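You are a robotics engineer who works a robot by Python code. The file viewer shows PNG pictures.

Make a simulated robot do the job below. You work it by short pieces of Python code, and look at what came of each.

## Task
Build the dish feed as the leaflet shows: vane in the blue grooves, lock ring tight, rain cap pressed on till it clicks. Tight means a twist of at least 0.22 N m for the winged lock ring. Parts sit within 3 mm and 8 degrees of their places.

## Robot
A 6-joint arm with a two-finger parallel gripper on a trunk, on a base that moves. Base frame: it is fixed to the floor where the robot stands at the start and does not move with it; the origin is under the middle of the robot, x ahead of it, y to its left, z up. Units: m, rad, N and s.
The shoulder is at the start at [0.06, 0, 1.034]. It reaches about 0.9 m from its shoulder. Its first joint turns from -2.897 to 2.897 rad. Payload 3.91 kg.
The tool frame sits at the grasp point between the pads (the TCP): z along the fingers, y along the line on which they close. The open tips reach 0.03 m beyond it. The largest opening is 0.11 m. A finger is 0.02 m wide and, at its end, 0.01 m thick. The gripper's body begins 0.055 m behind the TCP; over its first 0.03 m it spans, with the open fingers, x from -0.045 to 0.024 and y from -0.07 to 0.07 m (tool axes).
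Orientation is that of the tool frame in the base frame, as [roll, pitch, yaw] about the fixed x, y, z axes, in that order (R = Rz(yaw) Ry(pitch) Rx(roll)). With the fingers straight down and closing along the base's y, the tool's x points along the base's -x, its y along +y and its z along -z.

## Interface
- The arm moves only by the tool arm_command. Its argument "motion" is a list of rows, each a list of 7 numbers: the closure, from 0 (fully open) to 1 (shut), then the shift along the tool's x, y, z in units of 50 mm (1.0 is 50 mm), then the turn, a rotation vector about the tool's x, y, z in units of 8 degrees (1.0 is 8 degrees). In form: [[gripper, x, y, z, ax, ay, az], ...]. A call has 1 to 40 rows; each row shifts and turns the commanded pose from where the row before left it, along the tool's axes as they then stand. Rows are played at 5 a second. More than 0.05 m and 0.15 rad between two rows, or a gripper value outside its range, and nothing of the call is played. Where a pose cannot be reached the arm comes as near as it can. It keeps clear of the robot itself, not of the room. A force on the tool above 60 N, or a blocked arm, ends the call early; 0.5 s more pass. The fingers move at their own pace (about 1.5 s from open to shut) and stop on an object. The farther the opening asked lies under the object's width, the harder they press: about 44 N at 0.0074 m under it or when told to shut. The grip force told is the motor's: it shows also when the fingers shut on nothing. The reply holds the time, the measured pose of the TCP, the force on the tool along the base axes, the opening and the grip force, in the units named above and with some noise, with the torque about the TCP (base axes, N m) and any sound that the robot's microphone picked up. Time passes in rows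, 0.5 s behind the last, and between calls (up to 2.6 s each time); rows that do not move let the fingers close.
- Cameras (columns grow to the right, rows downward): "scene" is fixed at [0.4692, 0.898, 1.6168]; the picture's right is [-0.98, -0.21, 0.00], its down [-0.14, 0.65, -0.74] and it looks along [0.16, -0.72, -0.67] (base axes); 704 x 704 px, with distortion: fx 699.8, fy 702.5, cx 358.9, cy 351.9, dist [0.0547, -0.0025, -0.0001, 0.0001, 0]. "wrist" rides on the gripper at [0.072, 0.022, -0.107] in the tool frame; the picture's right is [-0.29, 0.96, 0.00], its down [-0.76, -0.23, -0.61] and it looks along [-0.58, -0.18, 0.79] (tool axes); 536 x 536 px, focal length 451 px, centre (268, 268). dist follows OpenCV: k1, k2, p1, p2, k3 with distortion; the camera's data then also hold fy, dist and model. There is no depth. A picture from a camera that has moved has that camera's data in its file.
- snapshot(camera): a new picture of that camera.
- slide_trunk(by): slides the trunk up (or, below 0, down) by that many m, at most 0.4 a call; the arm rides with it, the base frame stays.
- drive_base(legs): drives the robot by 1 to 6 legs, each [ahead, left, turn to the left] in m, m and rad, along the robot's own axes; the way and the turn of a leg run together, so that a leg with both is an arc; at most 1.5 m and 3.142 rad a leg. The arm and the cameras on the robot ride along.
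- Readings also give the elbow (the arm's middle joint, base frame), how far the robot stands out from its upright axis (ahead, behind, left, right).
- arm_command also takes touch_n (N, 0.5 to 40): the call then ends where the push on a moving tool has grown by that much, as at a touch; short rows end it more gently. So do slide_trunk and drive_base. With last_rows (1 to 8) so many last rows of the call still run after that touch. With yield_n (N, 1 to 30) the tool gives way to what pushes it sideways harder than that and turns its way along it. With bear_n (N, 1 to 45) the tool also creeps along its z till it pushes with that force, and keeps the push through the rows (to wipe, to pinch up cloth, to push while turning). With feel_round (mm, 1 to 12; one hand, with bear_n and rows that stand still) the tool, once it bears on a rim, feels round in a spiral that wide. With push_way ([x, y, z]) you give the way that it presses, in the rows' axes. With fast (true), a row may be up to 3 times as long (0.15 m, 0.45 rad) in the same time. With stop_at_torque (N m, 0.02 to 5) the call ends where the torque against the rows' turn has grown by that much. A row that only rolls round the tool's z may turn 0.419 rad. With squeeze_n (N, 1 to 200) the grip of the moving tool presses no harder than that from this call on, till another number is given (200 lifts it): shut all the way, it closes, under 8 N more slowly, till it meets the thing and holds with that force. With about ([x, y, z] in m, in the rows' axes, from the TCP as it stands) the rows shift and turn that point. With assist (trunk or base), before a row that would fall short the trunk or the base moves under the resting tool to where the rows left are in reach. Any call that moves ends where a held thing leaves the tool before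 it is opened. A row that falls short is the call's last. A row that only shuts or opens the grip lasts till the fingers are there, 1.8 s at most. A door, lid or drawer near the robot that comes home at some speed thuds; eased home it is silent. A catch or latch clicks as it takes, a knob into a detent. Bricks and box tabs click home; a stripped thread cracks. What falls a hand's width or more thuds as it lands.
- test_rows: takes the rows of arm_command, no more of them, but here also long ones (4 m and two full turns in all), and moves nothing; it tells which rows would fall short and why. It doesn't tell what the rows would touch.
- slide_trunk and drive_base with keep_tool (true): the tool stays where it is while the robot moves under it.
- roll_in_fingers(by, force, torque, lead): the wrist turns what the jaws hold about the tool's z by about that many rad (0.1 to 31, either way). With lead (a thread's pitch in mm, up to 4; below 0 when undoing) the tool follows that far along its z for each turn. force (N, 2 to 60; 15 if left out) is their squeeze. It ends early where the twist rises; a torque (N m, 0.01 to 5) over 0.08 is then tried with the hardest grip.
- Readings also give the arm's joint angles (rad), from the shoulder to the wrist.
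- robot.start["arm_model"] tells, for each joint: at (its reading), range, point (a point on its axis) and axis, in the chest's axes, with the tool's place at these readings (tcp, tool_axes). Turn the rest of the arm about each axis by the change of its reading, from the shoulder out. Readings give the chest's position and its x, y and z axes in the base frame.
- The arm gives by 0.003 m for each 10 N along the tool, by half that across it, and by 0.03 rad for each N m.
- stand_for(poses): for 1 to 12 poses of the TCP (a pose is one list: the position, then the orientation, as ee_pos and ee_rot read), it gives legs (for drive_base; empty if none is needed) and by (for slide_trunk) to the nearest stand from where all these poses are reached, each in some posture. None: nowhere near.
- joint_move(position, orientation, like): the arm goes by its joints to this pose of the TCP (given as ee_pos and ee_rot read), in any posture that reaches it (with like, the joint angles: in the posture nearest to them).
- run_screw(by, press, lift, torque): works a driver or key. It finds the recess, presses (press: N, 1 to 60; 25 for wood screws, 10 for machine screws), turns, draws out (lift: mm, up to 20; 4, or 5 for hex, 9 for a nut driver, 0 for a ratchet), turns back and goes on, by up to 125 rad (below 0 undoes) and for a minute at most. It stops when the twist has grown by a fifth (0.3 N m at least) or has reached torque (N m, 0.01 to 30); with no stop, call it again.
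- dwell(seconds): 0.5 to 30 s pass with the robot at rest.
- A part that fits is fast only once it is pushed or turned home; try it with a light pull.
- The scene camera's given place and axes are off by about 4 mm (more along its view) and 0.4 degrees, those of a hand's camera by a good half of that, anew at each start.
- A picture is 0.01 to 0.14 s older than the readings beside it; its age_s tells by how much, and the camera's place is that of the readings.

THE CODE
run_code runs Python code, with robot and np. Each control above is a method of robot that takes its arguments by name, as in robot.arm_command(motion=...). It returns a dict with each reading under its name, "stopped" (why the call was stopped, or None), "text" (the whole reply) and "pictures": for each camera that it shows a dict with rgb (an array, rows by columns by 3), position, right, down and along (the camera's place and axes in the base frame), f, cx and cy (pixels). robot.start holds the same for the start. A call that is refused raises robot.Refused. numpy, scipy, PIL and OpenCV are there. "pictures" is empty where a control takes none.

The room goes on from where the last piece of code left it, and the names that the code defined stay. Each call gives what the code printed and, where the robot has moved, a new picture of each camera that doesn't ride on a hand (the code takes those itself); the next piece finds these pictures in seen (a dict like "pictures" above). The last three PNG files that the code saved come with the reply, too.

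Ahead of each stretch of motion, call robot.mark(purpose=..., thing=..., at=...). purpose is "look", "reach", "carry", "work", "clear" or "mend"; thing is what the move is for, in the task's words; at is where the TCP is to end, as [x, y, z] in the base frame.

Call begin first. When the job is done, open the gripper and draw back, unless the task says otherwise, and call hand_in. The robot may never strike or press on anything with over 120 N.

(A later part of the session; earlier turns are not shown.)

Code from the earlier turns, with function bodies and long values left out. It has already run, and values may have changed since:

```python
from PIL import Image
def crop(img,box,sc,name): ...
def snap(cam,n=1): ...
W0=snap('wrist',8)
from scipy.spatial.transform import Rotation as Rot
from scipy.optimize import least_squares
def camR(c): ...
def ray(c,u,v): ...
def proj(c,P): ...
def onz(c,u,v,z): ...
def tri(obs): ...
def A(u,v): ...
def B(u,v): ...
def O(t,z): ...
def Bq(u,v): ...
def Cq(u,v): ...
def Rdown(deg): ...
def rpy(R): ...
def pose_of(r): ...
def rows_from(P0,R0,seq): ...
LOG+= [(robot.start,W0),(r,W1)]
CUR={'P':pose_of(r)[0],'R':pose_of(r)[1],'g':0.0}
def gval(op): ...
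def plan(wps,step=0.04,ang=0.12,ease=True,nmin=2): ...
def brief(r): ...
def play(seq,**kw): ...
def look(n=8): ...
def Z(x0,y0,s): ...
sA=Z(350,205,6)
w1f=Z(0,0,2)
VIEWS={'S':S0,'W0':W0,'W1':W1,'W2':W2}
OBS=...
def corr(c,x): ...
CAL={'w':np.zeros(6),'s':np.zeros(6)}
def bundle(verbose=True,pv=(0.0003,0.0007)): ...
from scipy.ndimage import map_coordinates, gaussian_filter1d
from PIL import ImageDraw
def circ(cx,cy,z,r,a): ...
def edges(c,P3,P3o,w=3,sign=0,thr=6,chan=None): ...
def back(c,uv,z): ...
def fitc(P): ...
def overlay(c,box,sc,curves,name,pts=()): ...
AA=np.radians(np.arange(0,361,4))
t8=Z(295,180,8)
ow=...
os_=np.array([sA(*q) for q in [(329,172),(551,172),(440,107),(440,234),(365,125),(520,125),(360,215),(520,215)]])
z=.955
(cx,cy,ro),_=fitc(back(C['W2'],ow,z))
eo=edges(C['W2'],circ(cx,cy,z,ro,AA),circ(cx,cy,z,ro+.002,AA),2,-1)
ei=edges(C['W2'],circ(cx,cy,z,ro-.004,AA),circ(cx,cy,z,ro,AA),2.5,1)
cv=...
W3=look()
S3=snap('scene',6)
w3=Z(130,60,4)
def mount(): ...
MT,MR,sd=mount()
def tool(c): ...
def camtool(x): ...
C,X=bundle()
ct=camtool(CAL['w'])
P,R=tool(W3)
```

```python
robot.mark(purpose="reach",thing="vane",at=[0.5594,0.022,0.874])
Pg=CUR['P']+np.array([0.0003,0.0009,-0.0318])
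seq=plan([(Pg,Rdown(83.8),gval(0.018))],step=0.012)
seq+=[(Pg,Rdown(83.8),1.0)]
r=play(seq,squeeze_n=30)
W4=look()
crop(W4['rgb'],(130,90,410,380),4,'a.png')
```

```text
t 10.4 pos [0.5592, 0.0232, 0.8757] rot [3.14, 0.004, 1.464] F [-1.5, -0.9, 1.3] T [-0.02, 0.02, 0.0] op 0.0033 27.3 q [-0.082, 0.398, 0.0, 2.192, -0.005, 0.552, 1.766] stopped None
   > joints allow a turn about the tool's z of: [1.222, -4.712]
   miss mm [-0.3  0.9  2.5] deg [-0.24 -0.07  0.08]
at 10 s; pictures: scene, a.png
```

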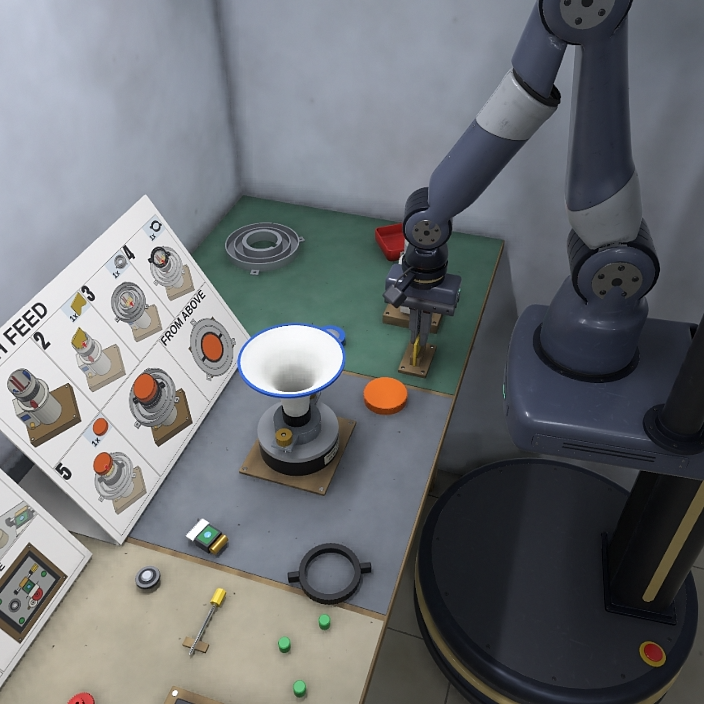

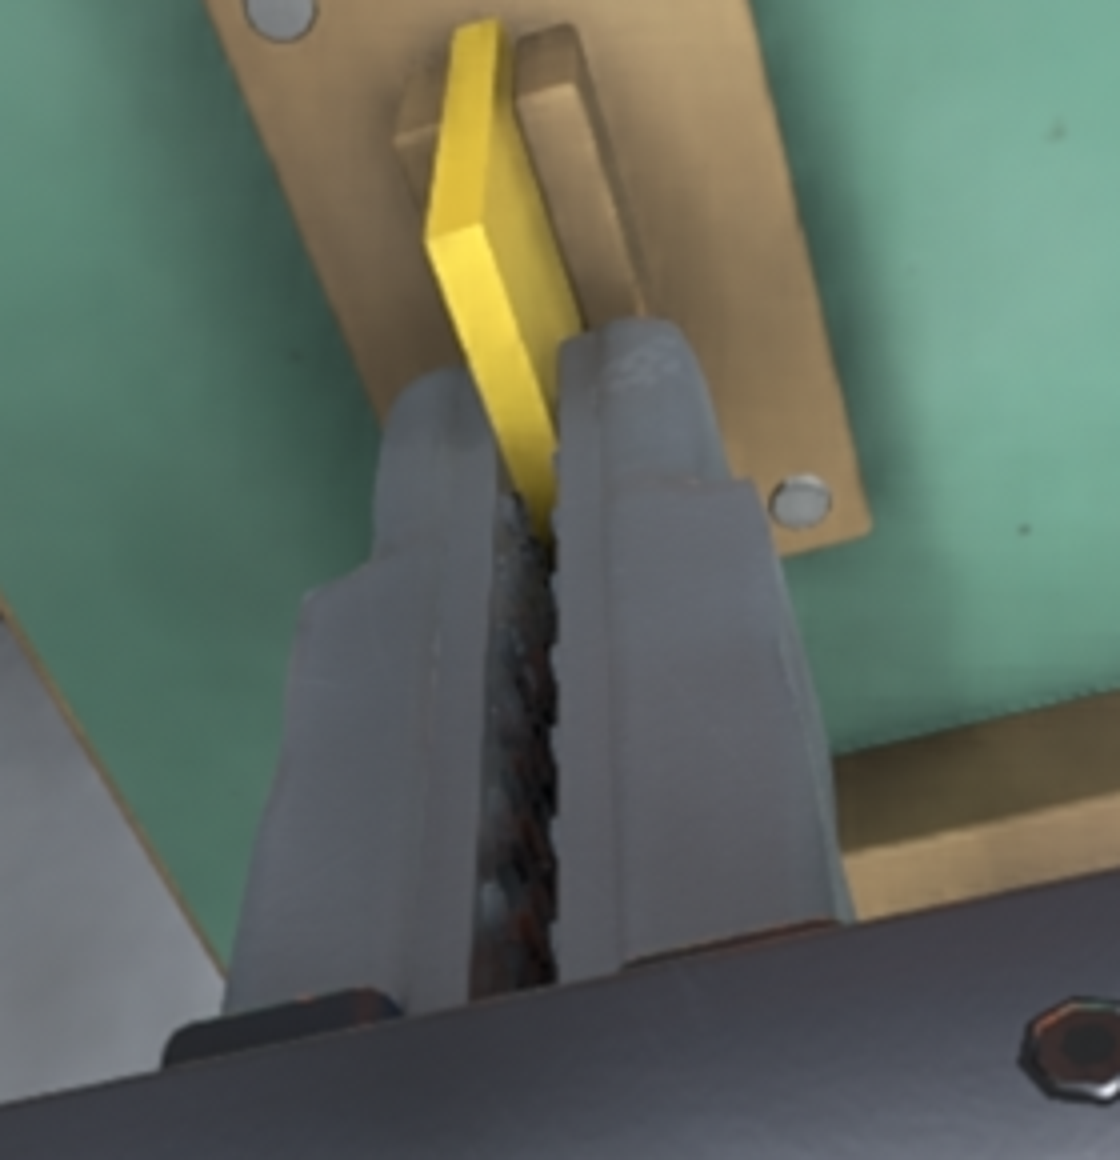

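```python
w4=Z(130,90,4); VIEWS['W4']=W4
for k,q in {'sf-':(800,502),'cf-':(873,532),'d5':(1057,130),'d4':(1024,529)}.items(): OBS[k]['W4']=w4(*q)
robot.mark(purpose="carry",thing="vane",at=[0.580,-0.125,1.045])
p=CUR['P']
r=play(plan([(p+[0,0,0.035],Rdown(83.8),1),([0.561,0.005,1.01],Rdown(98),1),([0.572,-0.07,1.055],Rdown(118),1),([0.580,-0.125,1.045],Rdown(129),1)],step=0.033))
W5=look(); S5=snap('scene',6)
crop(W5['rgb'],(140,30,400,300),4.5,'a.png')
crop(S5['rgb'],(385,165,465,275),10,'b.png')
crop(W5['rgb'],(0,0,536,536),2,'c.png')
```

```text
t 13.0 pos [0.5796, -0.1259, 1.0448] rot [3.137, -0.003, 2.256] F [-0.4, 0.0, 0.0] T [0.02, -0.01, -0.01] op 0.0033 27.2 q [0.426, 0.103, 0.0, 1.838, 0.007, 1.201, 0.457] stopped None
   > joints allow a turn about the tool's z of: [2.443, -3.491]
   miss mm [-0.4 -0.9 -0.2] deg [ 0.3  -0.1   0.26]
at 13 s; pictures: scene, a.png, b.png, c.png
```

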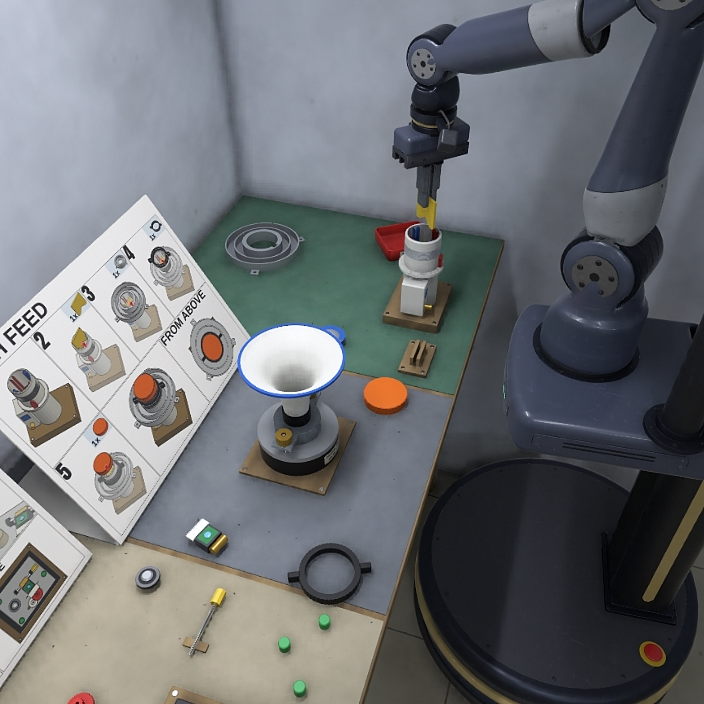

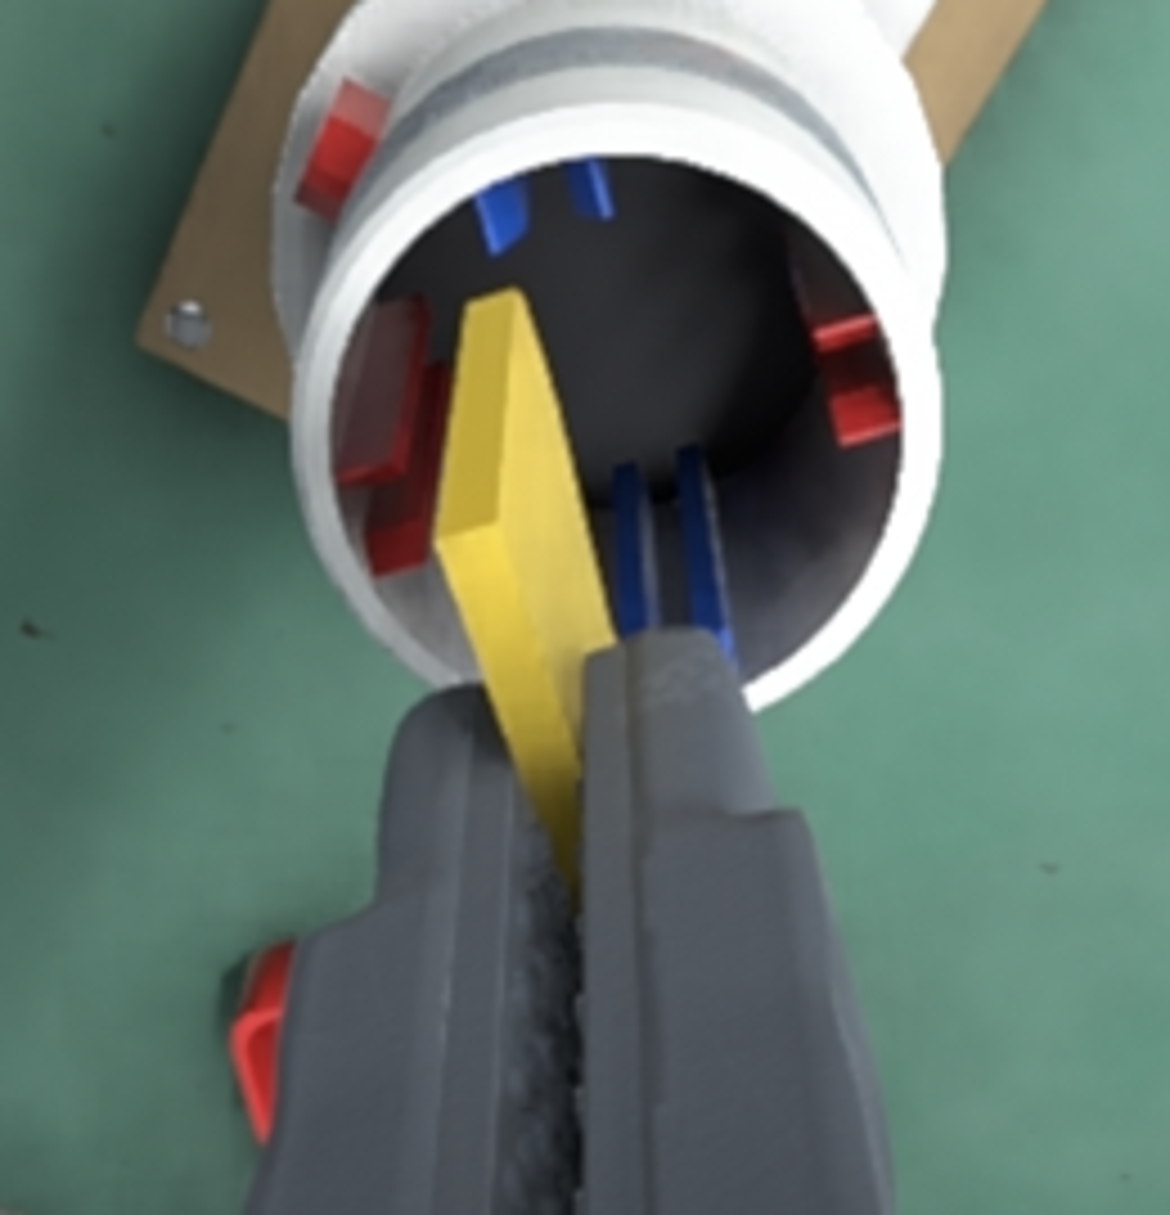

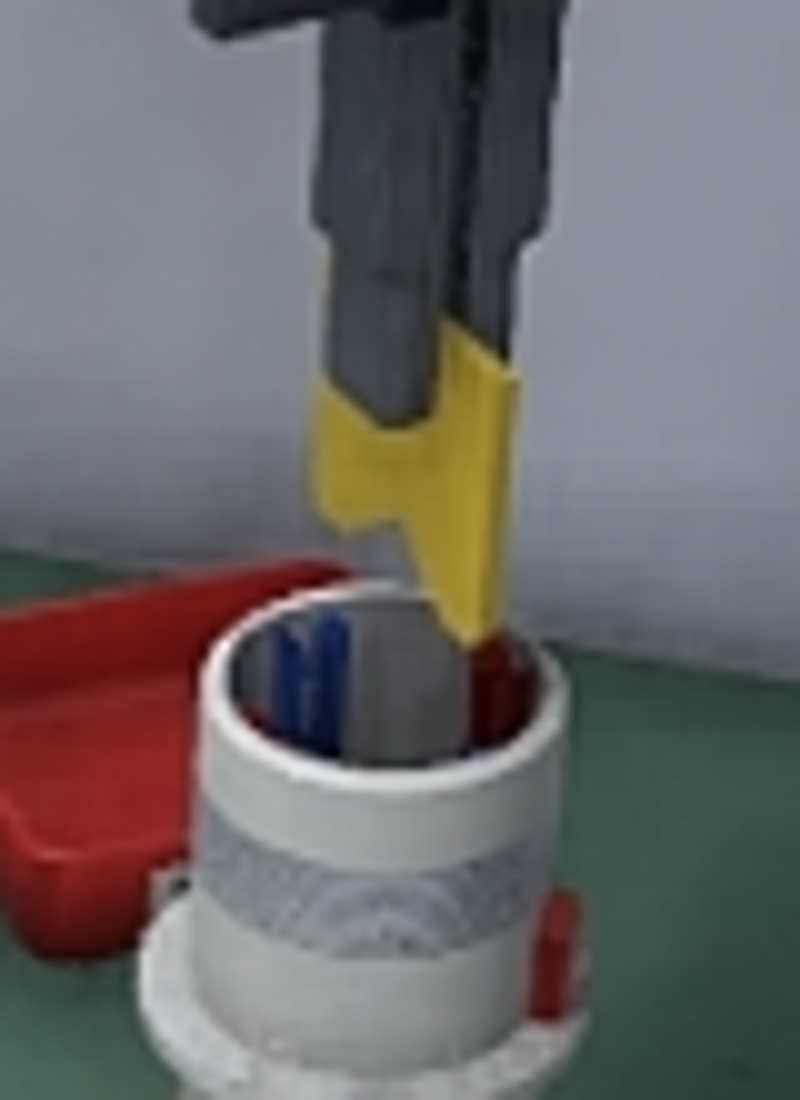

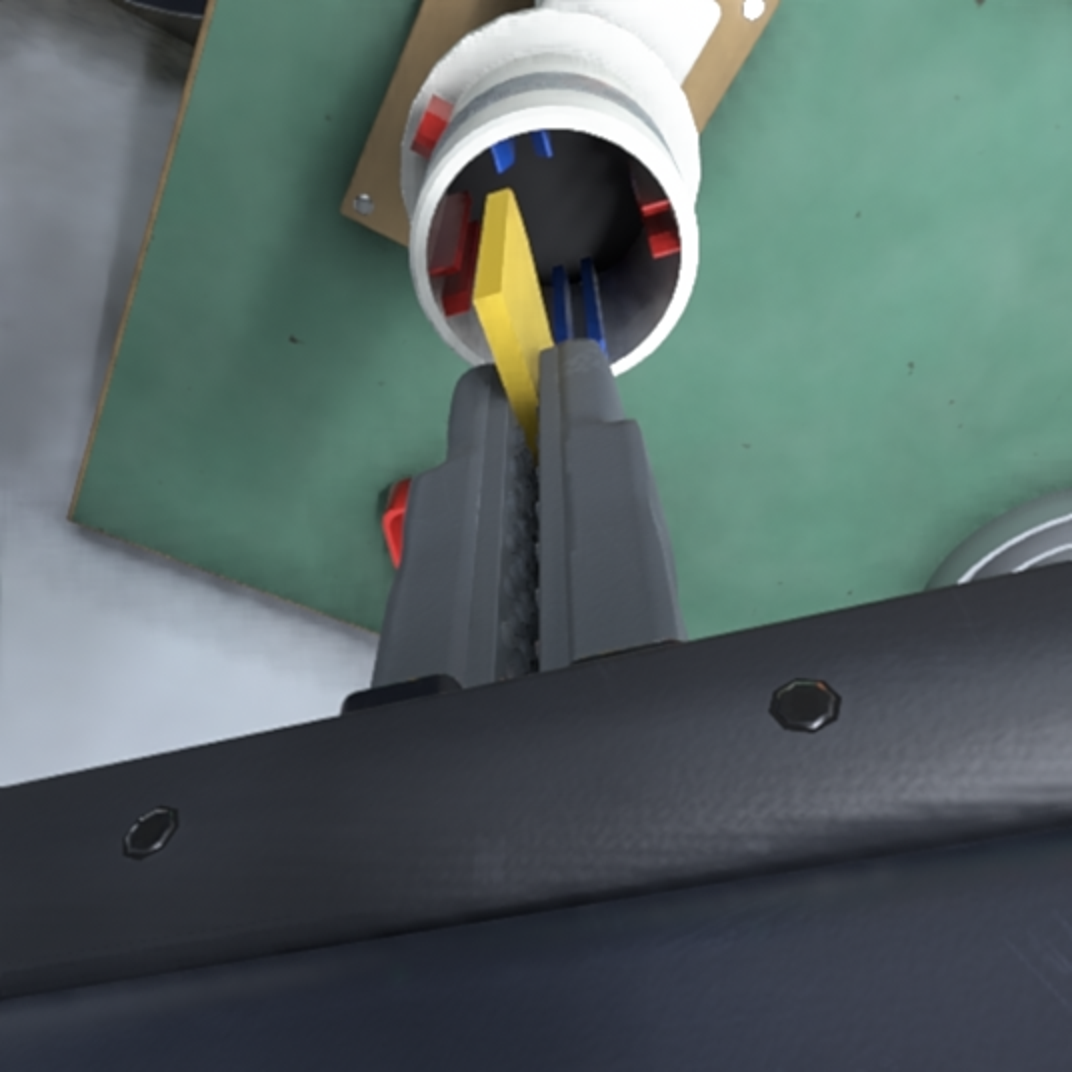

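```python
w5=Z(140,30,4.5); VIEWS['W5']=W5
OBS['bn-']={'S':sA(593,478),'W5':w5(188,324)}
OBS['bf+']['W5']=w1f(753,8.5)
OBS['dk']={'W2':t8(208,904),'W5':w5(31,629)}
OBS['blueL']={'W2':t8(382,818),'W5':w5(493,255)}
OBS['blueR']={'W2':t8(462,722),'W5':w5(614,218)}
MT,MR,sd=mount()
C,X=bundle(False); print(X['blueL'],X['blueR'],X['dk'],X['bn-'],X['bf+'],X['bn+'])
a=np.radians(np.r_[np.arange(-10,275,3)])
for z in (.956,.958,.960):
    o=back(C['W5'],[w5(*q) for q in [(292,430),(620,102),(941,420),(780,692),(400,650),(400,190),(850,200)]],z); (cx,cy,ro),_=fitc(o)
    eo=edges(C['W5'],circ(cx,cy,z,ro,a),circ(cx,cy,z,ro+.002,a),2.5,-1); ei=edges(C['W5'],circ(cx,cy,z,ro-.004,a),circ(cx,cy,z,ro,a),3.5,1)
    print(z,fitc(back(C['W5'],eo,z)),fitc(back(C['W5'],ei,z-.002)),'W2',fitc(back(C['W2'],ow,z))[0],'S',fitc(back(C['S'],os_,z))[0])
ct=camtool(CAL['w'])
P4,R4=tool(W4); P5,R5=tool(W5); print(P4,P5,np.degrees(Rot.from_matrix(R5@CUR['R'].T).as_rotvec()))
print('vane in tool',R4.T@(X['v+']-P4),R4.T@(X['v-']-P4))
zt_=(R4.T@(X['v+']-P4))[2]
print('top now',[onz(ct,*w5(*q),zt_) for q in [(435,540),(495,523)]],'before',[onz(ct,*w4(*q),zt_) for q in [(427,238),(481,223)]])
for h in (.044,.046,.048,.05): print(h,[onz(ct,*w5(*q),zt_+h) for q in [(467,301),(515,288)]])
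for nm,q in {'blueL':(493,255),'blueR':(614,218),'redR1':(816,330),'redR2':(843,446),'redL1':(388,462),'redL2':(424,566)}.items(): print(nm,R5.T@(onz(C['W5'],*w5(*q),X['blueL'][2])-P5))
for z in (.9,.895,.89): print(z,[R5.T@(onz(C['W5'],*w5(*q),z)-P5) for q in [(637,462),(677,450),(425,297),(447,362)]])
```

```text
wrist [-0.0006  0.0003 -0.0004 -0.0025 -0.0039  0.0009] +- [0.0006 0.0012 0.0016 0.0012 0.0015 0.0014]
scene [-0.0022  0.0018  0.0019 -0.0022  0.0033  0.0045] +- [0.0034 0.0037 0.0032 0.0033 0.0029 0.0031] cost 19.705855156734458
[ 0.562  -0.109   0.9608] [ 0.5709 -0.1019  0.9607] [ 0.5168 -0.2473  0.8014] [ 0.53   -0.1747  0.8223] [ 0.6282 -0.0687  0.8208] [ 0.5423 -0.0595  0.8215]
0.956 (array([ 0.5803, -0.1231,  0.0318]), np.float64(0.10424049616013925)) (array([ 0.5807, -0.1245,  0.0284]), np.float64(0.039537291023204746)) W2 [ 0.5793 -0.1265  0.0321] S [ 0.5801 -0.1291  0.0318]
0.958 (array([ 0.5799, -0.1225,  0.0315]), np.float64(0.10290494960446539)) (array([ 0.5804, -0.1238,  0.0281]), np.float64(0.04108056459798878)) W2 [ 0.5794 -0.1248  0.0318] S [ 0.5798 -0.126   0.0317]
0.96 (array([ 0.5796, -0.1218,  0.0312]), np.float64(0.10450898182719909)) (array([ 0.5801, -0.1231,  0.0279]), np.float64(0.041329560630465334)) W2 [ 0.5794 -0.123   0.0315] S [ 0.5795 -0.1229  0.0316]
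[0.5589 0.0216 0.8742] [ 0.5782 -0.126   1.0454] [ 0.238  -0.0363  0.3373]
vane in tool [0.0262 0.     0.0151] [-0.0277 -0.      0.0157]
top now [array([ 0.0259, -0.0026,  0.0151]), array([0.0259, 0.0014, 0.0151])] before [array([ 0.026 , -0.0025,  0.0151]), array([0.026 , 0.0015, 0.0151])]
0.044 [array([ 0.0273, -0.0021,  0.0591]), array([0.0271, 0.0018, 0.0591])]
0.046 [array([ 0.0267, -0.0024,  0.0611]), array([0.0266, 0.0016, 0.0611])]
0.048 [array([ 0.0262, -0.0027,  0.0631]), array([0.026 , 0.0013, 0.0631])]
0.05 [array([ 0.0256, -0.003 ,  0.0651]), array([0.0255, 0.0011, 0.0651])]
blueL [ 0.0233 -0.002   0.0847]
blueR [0.0231 0.0094 0.0847]
redR1 [0.0082 0.0244 0.0847]
redR2 [-0.0032  0.0245  0.0847]
redL1 [ 0.0081 -0.0178  0.0846]
redL2 [-0.0029 -0.018   0.0845]
0.9 [array([-0.0215, -0.    ,  0.1454]), array([-0.0215,  0.0052,  0.1454]), array([ 0.0056, -0.0189,  0.1454]), array([-0.0025, -0.0189,  0.1454])]
0.895 [array([-0.0233, -0.0005,  0.1504]), array([-0.0233,  0.0049,  0.1504]), array([ 0.0043, -0.0197,  0.1504]), array([-0.004 , -0.0197,  0.1503])]
0.89 [array([-0.0252, -0.0009,  0.1553]), array([-0.0252,  0.0046,  0.1554]), array([ 0.003 , -0.0205,  0.1554]), array([-0.0055, -0.0205,  0.1553])]
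at 13 s; pictures: none, as the robot has not moved
```

```python
robot.mark(purpose="carry",thing="vane",at=[0.581,-0.121,0.974])
R=CUR['R']; p=CUR['P']+R@np.array([0.0034,0.0039,0.017])
r=play(plan([(p,Rdown(128.8),1)],step=0.012))
W6=look()
crop(W6['rgb'],(140,50,400,290),4.5,'a.png')
c=corr(W6,CAL['w']); P6,R6=tool(W6); print(P6,np.degrees(Rot.from_matrix(R6@CUR['R'].T).as_rotvec()))
def rimfit(c,cx=.5796,cy=-.122,z=.9605,ro=.0312,a=np.radians(np.arange(0,360,3))):
    for w in (5,2):
        eo=edges(c,circ(cx,cy,z,ro,a),circ(cx,cy,z,ro+.002,a),w,-1); (cx,cy,ro),e=fitc(back(c,eo,z))
    return np.array([cx,cy,z]),ro,e
t,ro,e=rimfit(c,a=a); print(t,ro,e,R6.T@(t-P6))
```

```text
t 14.0 pos [0.5813, -0.1211, 1.029] rot [3.139, -0.001, 2.249] F [0.4, 0.8, -0.1] T [0.0, 0.03, -0.02] op 0.0033 26.8 q [0.407, 0.126, 0.0, 1.869, 0.003, 1.147, 0.487] stopped None
   > joints allow a turn about the tool's z of: [2.443, -3.491]
   miss mm [ 0.4 -1.2  1. ] deg [ 0.14 -0.08  0.06]
[ 0.5814 -0.1208  1.0287] [ 0.1728 -0.1129 -0.0886]
[ 0.5805 -0.1214  0.9605] 0.031150928273578498 0.03877966315794443 [-0.     -0.0013  0.0682]
at 14 s; pictures: scene, a.png
```

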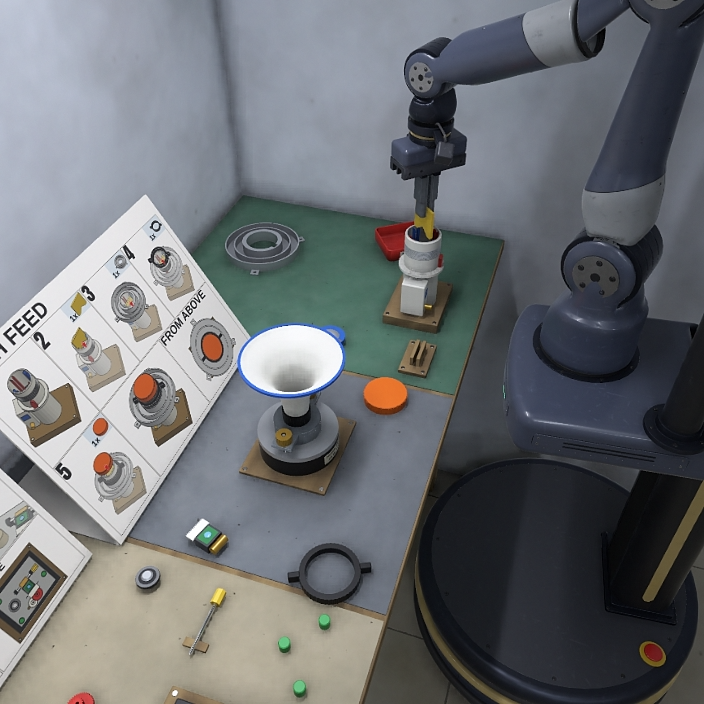

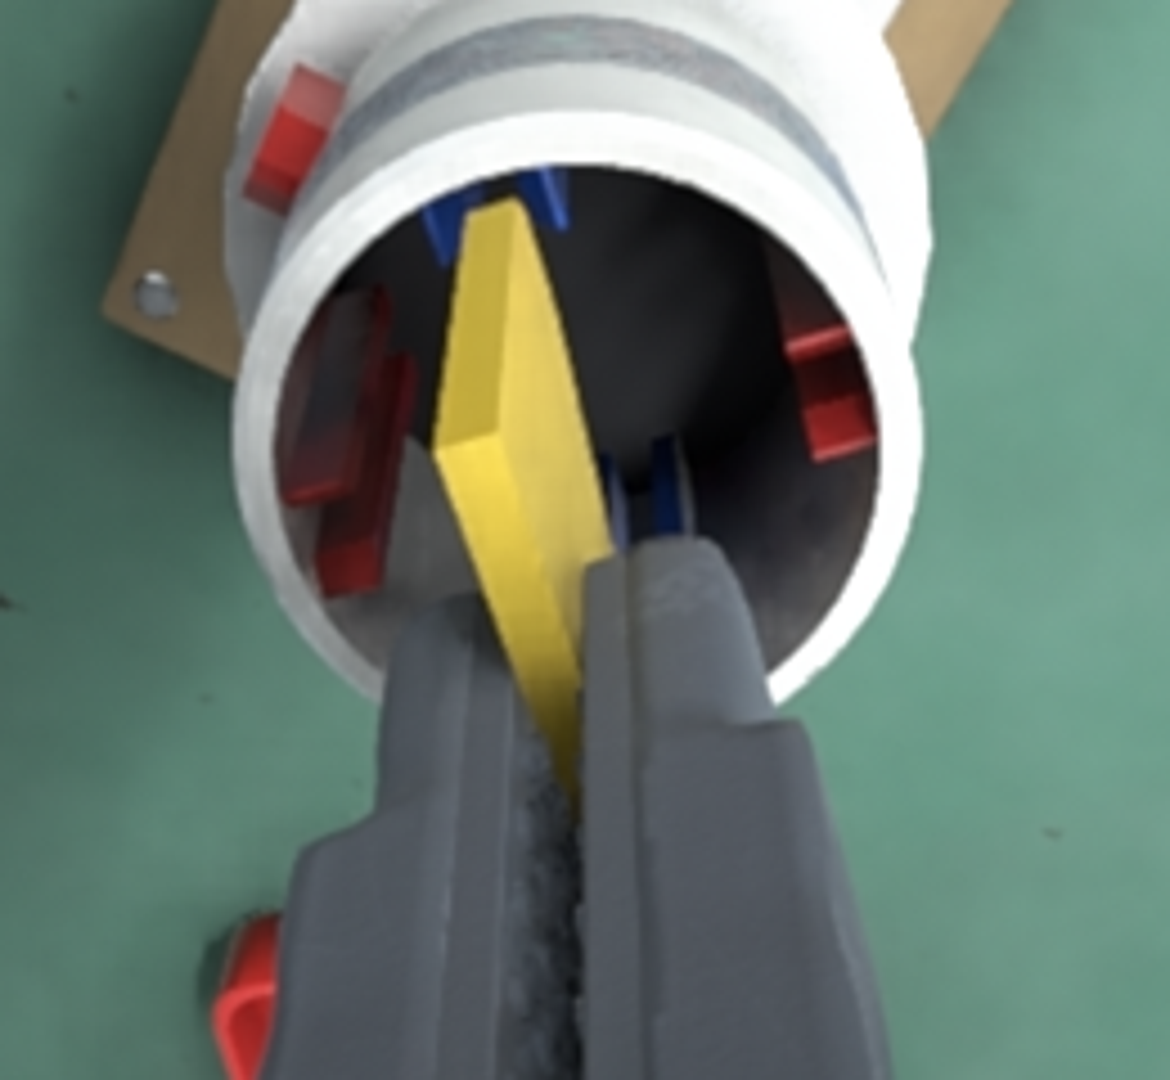

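```python
R=CUR['R']; p1=CUR['P']+R@np.array([0.0005,-0.0005,0.003])
seq=[(p1,R,1)]+[(p1+np.array([0,0,-0.0045*i]),R,1) for i in range(1,14)]
r=play(seq,touch_n=6)
W7=look(); print(tool(W7)[0])
crop(W7['rgb'],(120,100,440,380),3.5,'a.png')
```

```text
t 17.5 pos [0.58, -0.1214, 0.9704] rot [3.139, -0.001, 2.249] F [-1.0, 0.3, 0.8] T [-0.08, 0.03, 0.02] op 0.0033 27.1 q [0.407, 0.23, 0.0, 1.963, 0.003, 0.949, 0.487] stopped stopped in row 14: the force on the tool changed by as much as was asked; the commanded pose now lies on the row's line, as far along as the tool got
   > joints allow a turn about the tool's z of: [2.443, -3.491]
   > stopped in row 14: the force on the tool changed by as much as was asked; the commanded pose now lies on the row's line, as far along as the tool got
   miss mm [-0.2 -1.6  3.9] deg [ 0.14 -0.08  0.06]
[ 0.5792 -0.1216  0.9705]
at 18 s; pictures: scene, a.png
```

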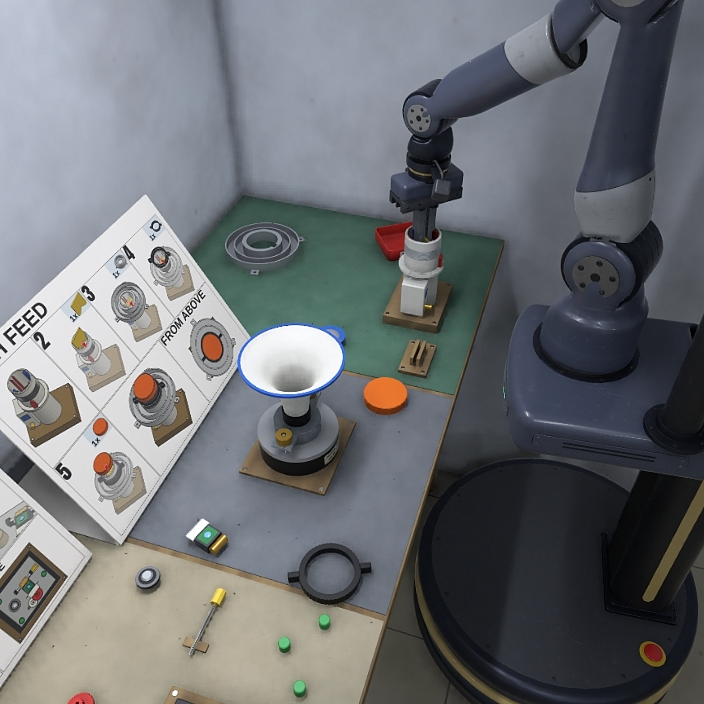

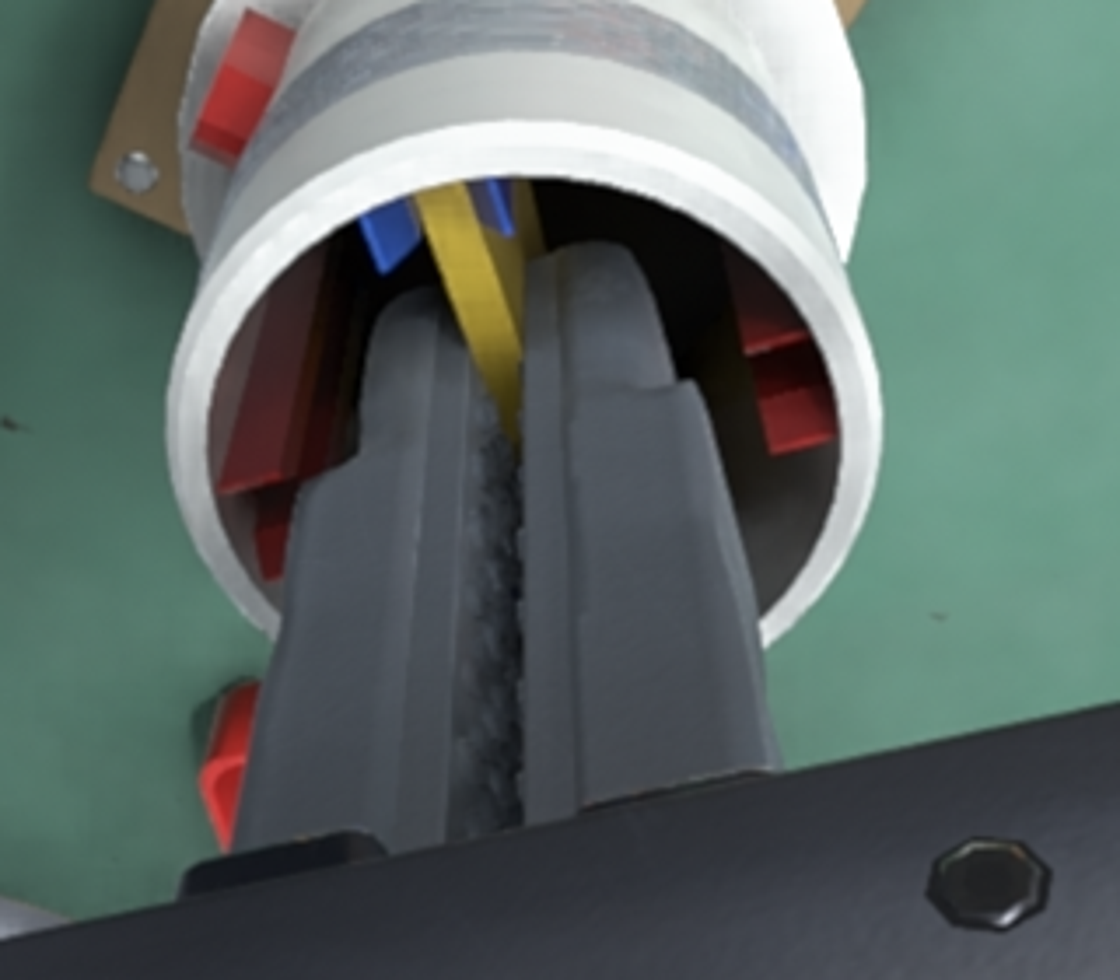

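```python
CUR['P']=np.array([CUR['P'][0],CUR['P'][1],0.9700])
w6=Z(140,50,4.5); w7=Z(120,100,3.5); VIEWS['W6']=W6; VIEWS['W7']=W7
for k,q in {'bn-':(155,294),'blueL':(441,266),'blueR':(570,228)}.items(): OBS[k]['W6']=w6(*q)
for k,q in {'bn-':(137,172),'blueL':(382,274),'blueR':(515,234),'dk':(11,423)}.items(): OBS[k]['W7']=w7(*q)
OBS['dl']={'W5':w5(1049,867),'W6':w6(1052,832),'W7':w7(938,616)}
OBS['redR2']={'W5':w5(843,446),'W6':w6(815,461),'W7':w7(772,454)}
OBS['key0']={'W5':w5(346,78),'W6':w6(300,63),'W7':w7(247,8),'W2':t8(135,528)}
MT,MR,sd=mount(); print(MT,sd)
C,X=bundle(False); print({k:X[k] for k in ('blueL','blueR','redR2','key0','dl','dk')})
for k in ('W5','W6','W7'): print(k,rimfit(C[k],a=a))
cS=C['S']; sb=Z(210,205,9)
outer=[sb(*q) for q in [(135,365),(805,320),(490,155),(450,530),(220,228),(720,220),(220,480),(700,463)]]
hub=[sb(*q) for q in [(290,325),(650,305),(480,213),(460,416),(340,255),(600,245),(340,388),(600,378)]]
for z in (.815,.82,.825,.83): print(z,fitc(back(cS,outer,z))[0],fitc(back(cS,hub,z))[0])
h=fitc(back(cS,hub,.825))[0]
for nm,q,z in [('keyway',(582,368),.825),('tab1',(402,604),.803),('tab2',(818,306),.803)]:
    d=onz(cS,*sb(*q),z)[:2]-h[:2]; print(nm,np.degrees(np.arctan2(d[1],d[0])),np.hypot(*d))
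T=np.array([.580,-.1217])
for z in (.9,.905): 
  d=onz(C['W7'],*w7(247,8),z)[:2]-T; print(z,d,np.degrees(np.arctan2(d[1],d[0])),np.hypot(*d))
print('base dir',np.degrees(np.arctan2(*(X['bn+']-X['bn-'])[1::-1])))
```

```text
[ 0.0719  0.0218 -0.1056] [0.0008 0.0006 0.0006]
wrist [-0.0002  0.0004 -0.0003 -0.0023 -0.0045  0.    ] +- [0.0005 0.0012 0.0016 0.0012 0.0014 0.0013]
scene [-0.0022  0.0015  0.0019 -0.0025  0.0032  0.0036] +- [0.0034 0.0037 0.0032 0.0032 0.0029 0.003 ] cost 34.57586222698892
{'blueL': array([ 0.5622, -0.1089,  0.961 ]), 'blueR': array([ 0.5711, -0.102 ,  0.9605]), 'redR2': array([ 0.5995, -0.1131,  0.9601]), 'key0': array([ 0.544 , -0.1131,  0.9029]), 'dl': array([ 0.7196, -0.2214,  0.7996]), 'dk': array([ 0.5171, -0.2479,  0.8003])}
W5 (array([ 0.5798, -0.1217,  0.9605]), np.float64(0.03110713361095182), np.float64(0.08223480900845966))
W6 (array([ 0.5798, -0.122 ,  0.9605]), np.float64(0.031169978362522686), np.float64(0.05094802162198056))
W7 (array([ 0.5798, -0.1221,  0.9605]), np.float64(0.031095839346305797), np.float64(0.03424190957457274))
0.815 [ 0.9218 -0.2483  0.0759] [ 0.9243 -0.2561  0.0408]
0.82 [ 0.919  -0.2411  0.0754] [ 0.9214 -0.2489  0.0406]
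0.825 [ 0.9157 -0.2312  0.0729] [ 0.9186 -0.2416  0.0403]
0.83 [ 0.9136 -0.2241  0.0727] [ 0.9158 -0.2344  0.0401]
keyway 153.72983022534572 0.03446076602378635
tab1 95.75152038841236 0.0805835251531925
tab2 -141.32556210104227 0.08362251596362334
0.9 [-0.0363  0.0076] 168.22683275931018 0.03703811807139138
0.905 [-0.036   0.0093] 165.5119742398043 0.03721751966898979
base dir 83.96033408184817
at 18 s; pictures: none, as the robot has not moved
```

```python
TUBE=np.array([0.5798,-0.1220,0.9605])
robot.mark(purpose="clear",thing="vane",at=[0.580,-0.121,1.02])
p=CUR['P'];R=CUR['R'];g=gval(0.0125)
r=play([(p,R,g),(p+[0,0,.008],R,g),(p+[0,0,.026],R,g),(p+[0,0,.05],R,g)])
W8=look()
robot.mark(purpose="reach",thing="grey scalar ring",at=[0.918,-0.241,0.895])
r=play(plan([([0.66,-0.148,1.03],Rdown(135),gval(.04)),([0.86,-0.222,0.965],Rdown(152),gval(.085)),([0.918,-0.241,0.895],Rdown(156),gval(.089))]))
W9=look(); S9=snap('scene',4)
crop(W8['rgb'],(140,50,400,290),3.5,'a.png')
crop(W9['rgb'],(0,0,536,380),2.5,'b.png')
```

```text
t 19.0 pos [0.5802, -0.1196, 1.0203] rot [3.139, 0.001, 2.249] F [0.1, -0.6, -0.7] T [0.0, -0.03, -0.02] op 0.0122 0.0 q [0.405, 0.134, 0.0, 1.888, 0.002, 1.119, 0.489] stopped None
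   > joints allow a turn about the tool's z of: [2.443, -3.491]
   miss mm [0.  0.2 0.3] deg [ 0.05 -0.15  0.06]
t 22.4 pos [0.918, -0.2427, 0.8953] rot [3.14, -0.001, 2.722] F [0.0, 0.0, -0.2] T [0.0, -0.01, 0.01] op 0.0882 0.1 q [0.374, 1.253, 0.0, 0.452, 0.002, 1.435, 0.049] stopped None
   > joints allow a turn about the tool's z of: [2.967, -2.967]
   miss mm [ 0.  -1.7  0.3] deg [ 0.11  0.02 -0.04]
at 22 s; pictures: scene, a.png, b.png
```

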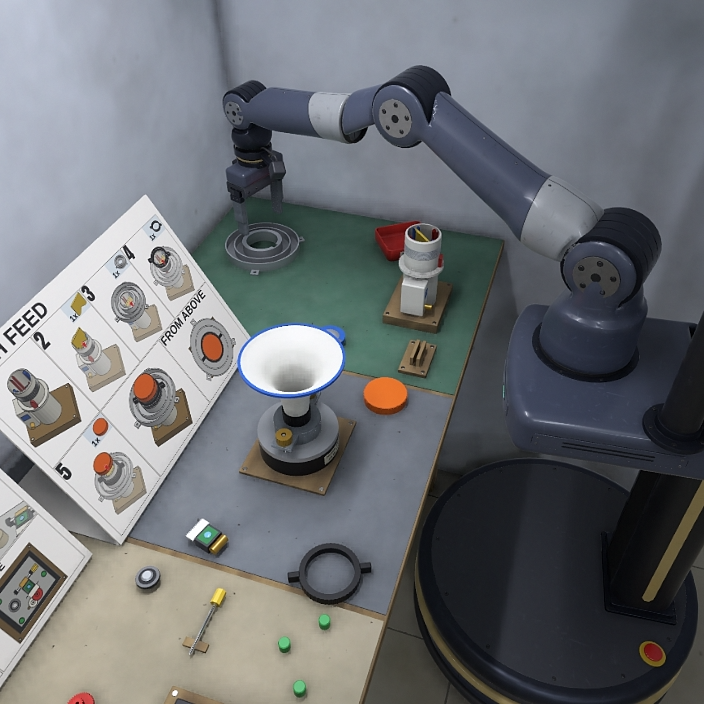

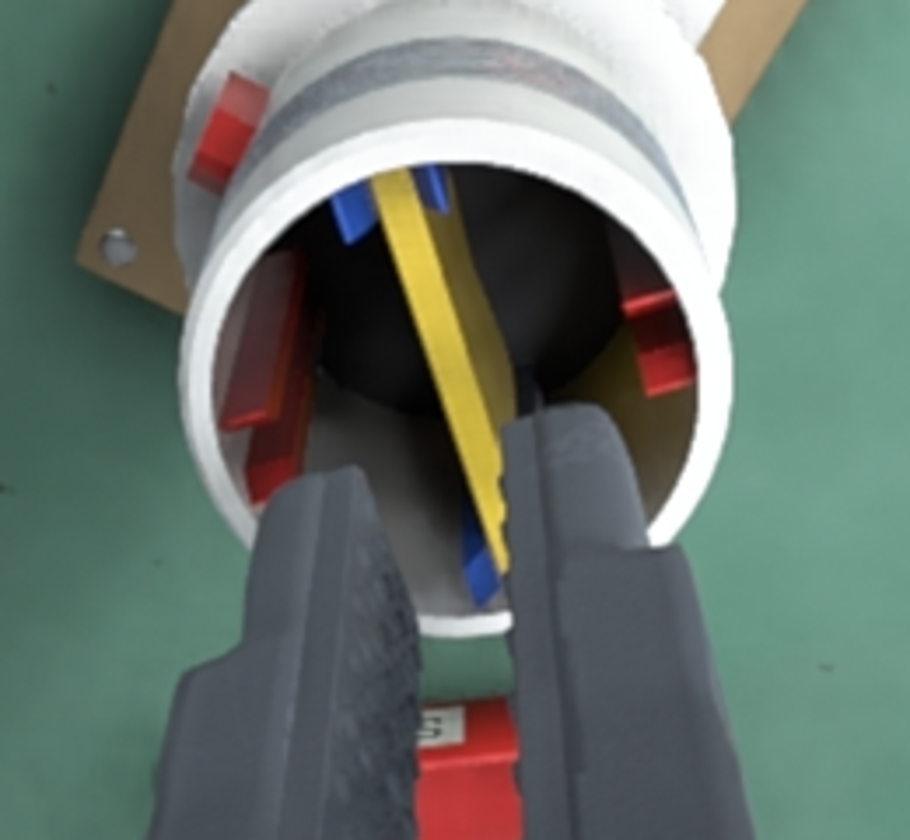

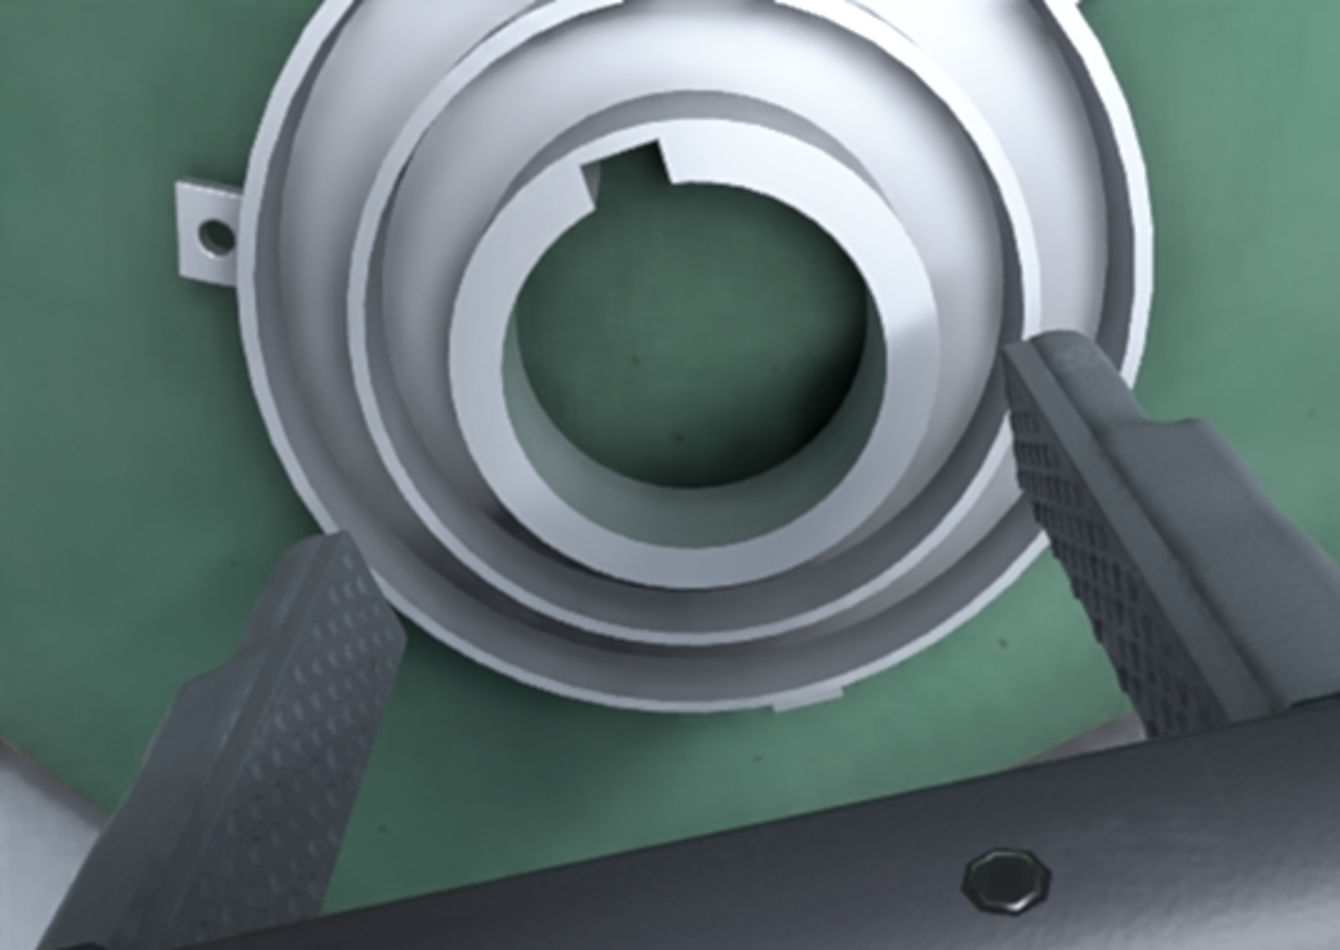

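```python
c9=corr(W9,CAL['w']); P9,R9=tool(W9); w9=Z(0,0,2.5)
def cfit(c,pts,z,a=np.radians(np.arange(0,360,3)),w=1.8,sign=0,chan=None):
    (cx,cy,ro),_=fitc(back(c,pts,z))
    e=edges(c,circ(cx,cy,z,ro,a),circ(cx,cy,z,ro+.002,a),w,sign,thr=3,chan=chan)
    return e
bot=cfit(c9,[w9(*q) for q in [(519,350),(570,443),(690,489),(810,440),(866,330)]],.8,a=np.radians(np.arange(-110,40,3)))
print('bore bottom',fitc(back(c9,bot,.8)))
bore=cfit(c9,[w9(*q) for q in [(501,370),(690,548),(887,360),(720,183),(560,503)]],.825)
hubo=cfit(c9,[w9(*q) for q in [(448,360),(690,589),(940,350),(700,118)]],.825)
mid_i=cfit(c9,[w9(*q) for q in [(364,320),(690,633),(1024,300),(460,88),(900,62)]],.82,sign=1)
out_o=cfit(c9,[w9(*q) for q in [(237,270),(690,713),(1153,240),(322,5),(1000,585)]],.82,sign=-1)
for z in (.818,.82,.822,.824,.826,.828): print(z,'bore',fitc(back(c9,bore,z))[0],'hub',fitc(back(c9,hubo,z))[0],'mid',fitc(back(c9,mid_i,z))[0],'out',fitc(back(c9,out_o,z))[0])
z=.826; h=fitc(back(c9,bore,z))[0]
kw=back(c9,[w9(*q) for q in [(581,165),(659,139),(595,208),(672,184)]],z)[:,:2]-h[:2]
print(np.degrees(np.arctan2(kw[:,1],kw[:,0])),np.hypot(*kw.T),np.linalg.norm(kw[0]-kw[1]))
print(P9,np.degrees(Rot.from_matrix(R9@CUR['R'].T).as_rotvec()),R9.T@(np.r_[h[:2],z]-P9))
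ct=camtool(CAL['w'])
print([onz(ct,*w9(*q),.03) for q in [(346,530),(1002,348),(408,630)]])
```

```text
bore bottom (array([ 0.9196, -0.239 ,  0.0322]), np.float64(0.03143254032003662))
0.818 bore [ 0.9214 -0.2403  0.033 ] hub [ 0.9214 -0.2403  0.042 ] mid [ 0.9193 -0.2387  0.0556] out [ 0.9192 -0.2393  0.0758]
0.82 bore [ 0.9208 -0.2398  0.0327] hub [ 0.9207 -0.2398  0.0416] mid [ 0.9186 -0.2382  0.055 ] out [ 0.9185 -0.2387  0.075 ]
0.822 bore [ 0.9201 -0.2393  0.0323] hub [ 0.9201 -0.2393  0.0411] mid [ 0.918  -0.2377  0.0544] out [ 0.9179 -0.2382  0.0742]
0.824 bore [ 0.9194 -0.2387  0.032 ] hub [ 0.9194 -0.2387  0.0406] mid [ 0.9173 -0.2372  0.0538] out [ 0.9172 -0.2377  0.0734]
0.826 bore [ 0.9187 -0.2382  0.0316] hub [ 0.9187 -0.2382  0.0402] mid [ 0.9167 -0.2366  0.0532] out [ 0.9166 -0.2372  0.0725]
0.828 bore [ 0.9181 -0.2377  0.0313] hub [ 0.9181 -0.2377  0.0397] mid [ 0.916  -0.2361  0.0526] out [ 0.9159 -0.2366  0.0717]
[165.4803 147.2659 167.4503 145.5087] [0.038  0.0379 0.0318 0.0315] 0.012013196672111495
[ 0.9163 -0.2397  0.8963] [ 0.0963 -0.032  -0.0488] [-0.0016  0.0022  0.0704]
[array([ 0.0088, -0.0457,  0.03  ]), array([0.0085, 0.0447, 0.03  ]), array([-0.0093, -0.0448,  0.03  ])]
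at 22 s; pictures: none, as the robot has not moved
```

```python
robot.mark(purpose="reach",thing="grey scalar ring",at=[0.9194,-0.2387,0.840])
p=CUR['P']+CUR['R']@np.array([-0.0018,0.0020,0.036])
r=play(plan([(p,Rdown(156.4),gval(.0855))],step=0.015))
W10=look(); c10=corr(W10,CAL['w']); P10,R10=tool(W10)
def circfit(c,cx,cy,z,ro,sign=0,a=np.radians(np.arange(0,360,3)),ws=(5,2),thr=5,chan=None):
    for w in ws:
        eo=edges(c,circ(cx,cy,z,ro,a),circ(cx,cy,z,ro+.002,a),w,sign,thr,chan); (cx,cy,ro),e=fitc(back(c,eo,z))
    return np.array([cx,cy,z]),round(ro,5),round(e,3),len(eo)
t=circfit(c10,.9194,-.2387,.824,.032,1); print(t,R10.T@(t[0]-P10))
crop(W10['rgb'],(0,0,536,380),2.5,'b.png')
```

```text
t 23.6 pos [0.9215, -0.239, 0.8588] rot [3.14, -0.002, 2.731] F [-0.2, -0.3, -0.7] T [0.01, -0.01, 0.04] op 0.0851 0.0 q [0.37, 1.309, 0.0, 0.45, 0.002, 1.384, 0.042] stopped None
   > joints allow a turn about the tool's z of: [2.967, -2.967]
   miss mm [ 1.   0.9 -0.2] deg [0.13 0.07 0.07]
(array([ 0.9213, -0.241 ,  0.824 ]), np.float64(0.03194), np.float64(0.032), 113) [-0.     -0.0001  0.0349]
at 24 s; pictures: scene, b.png
```

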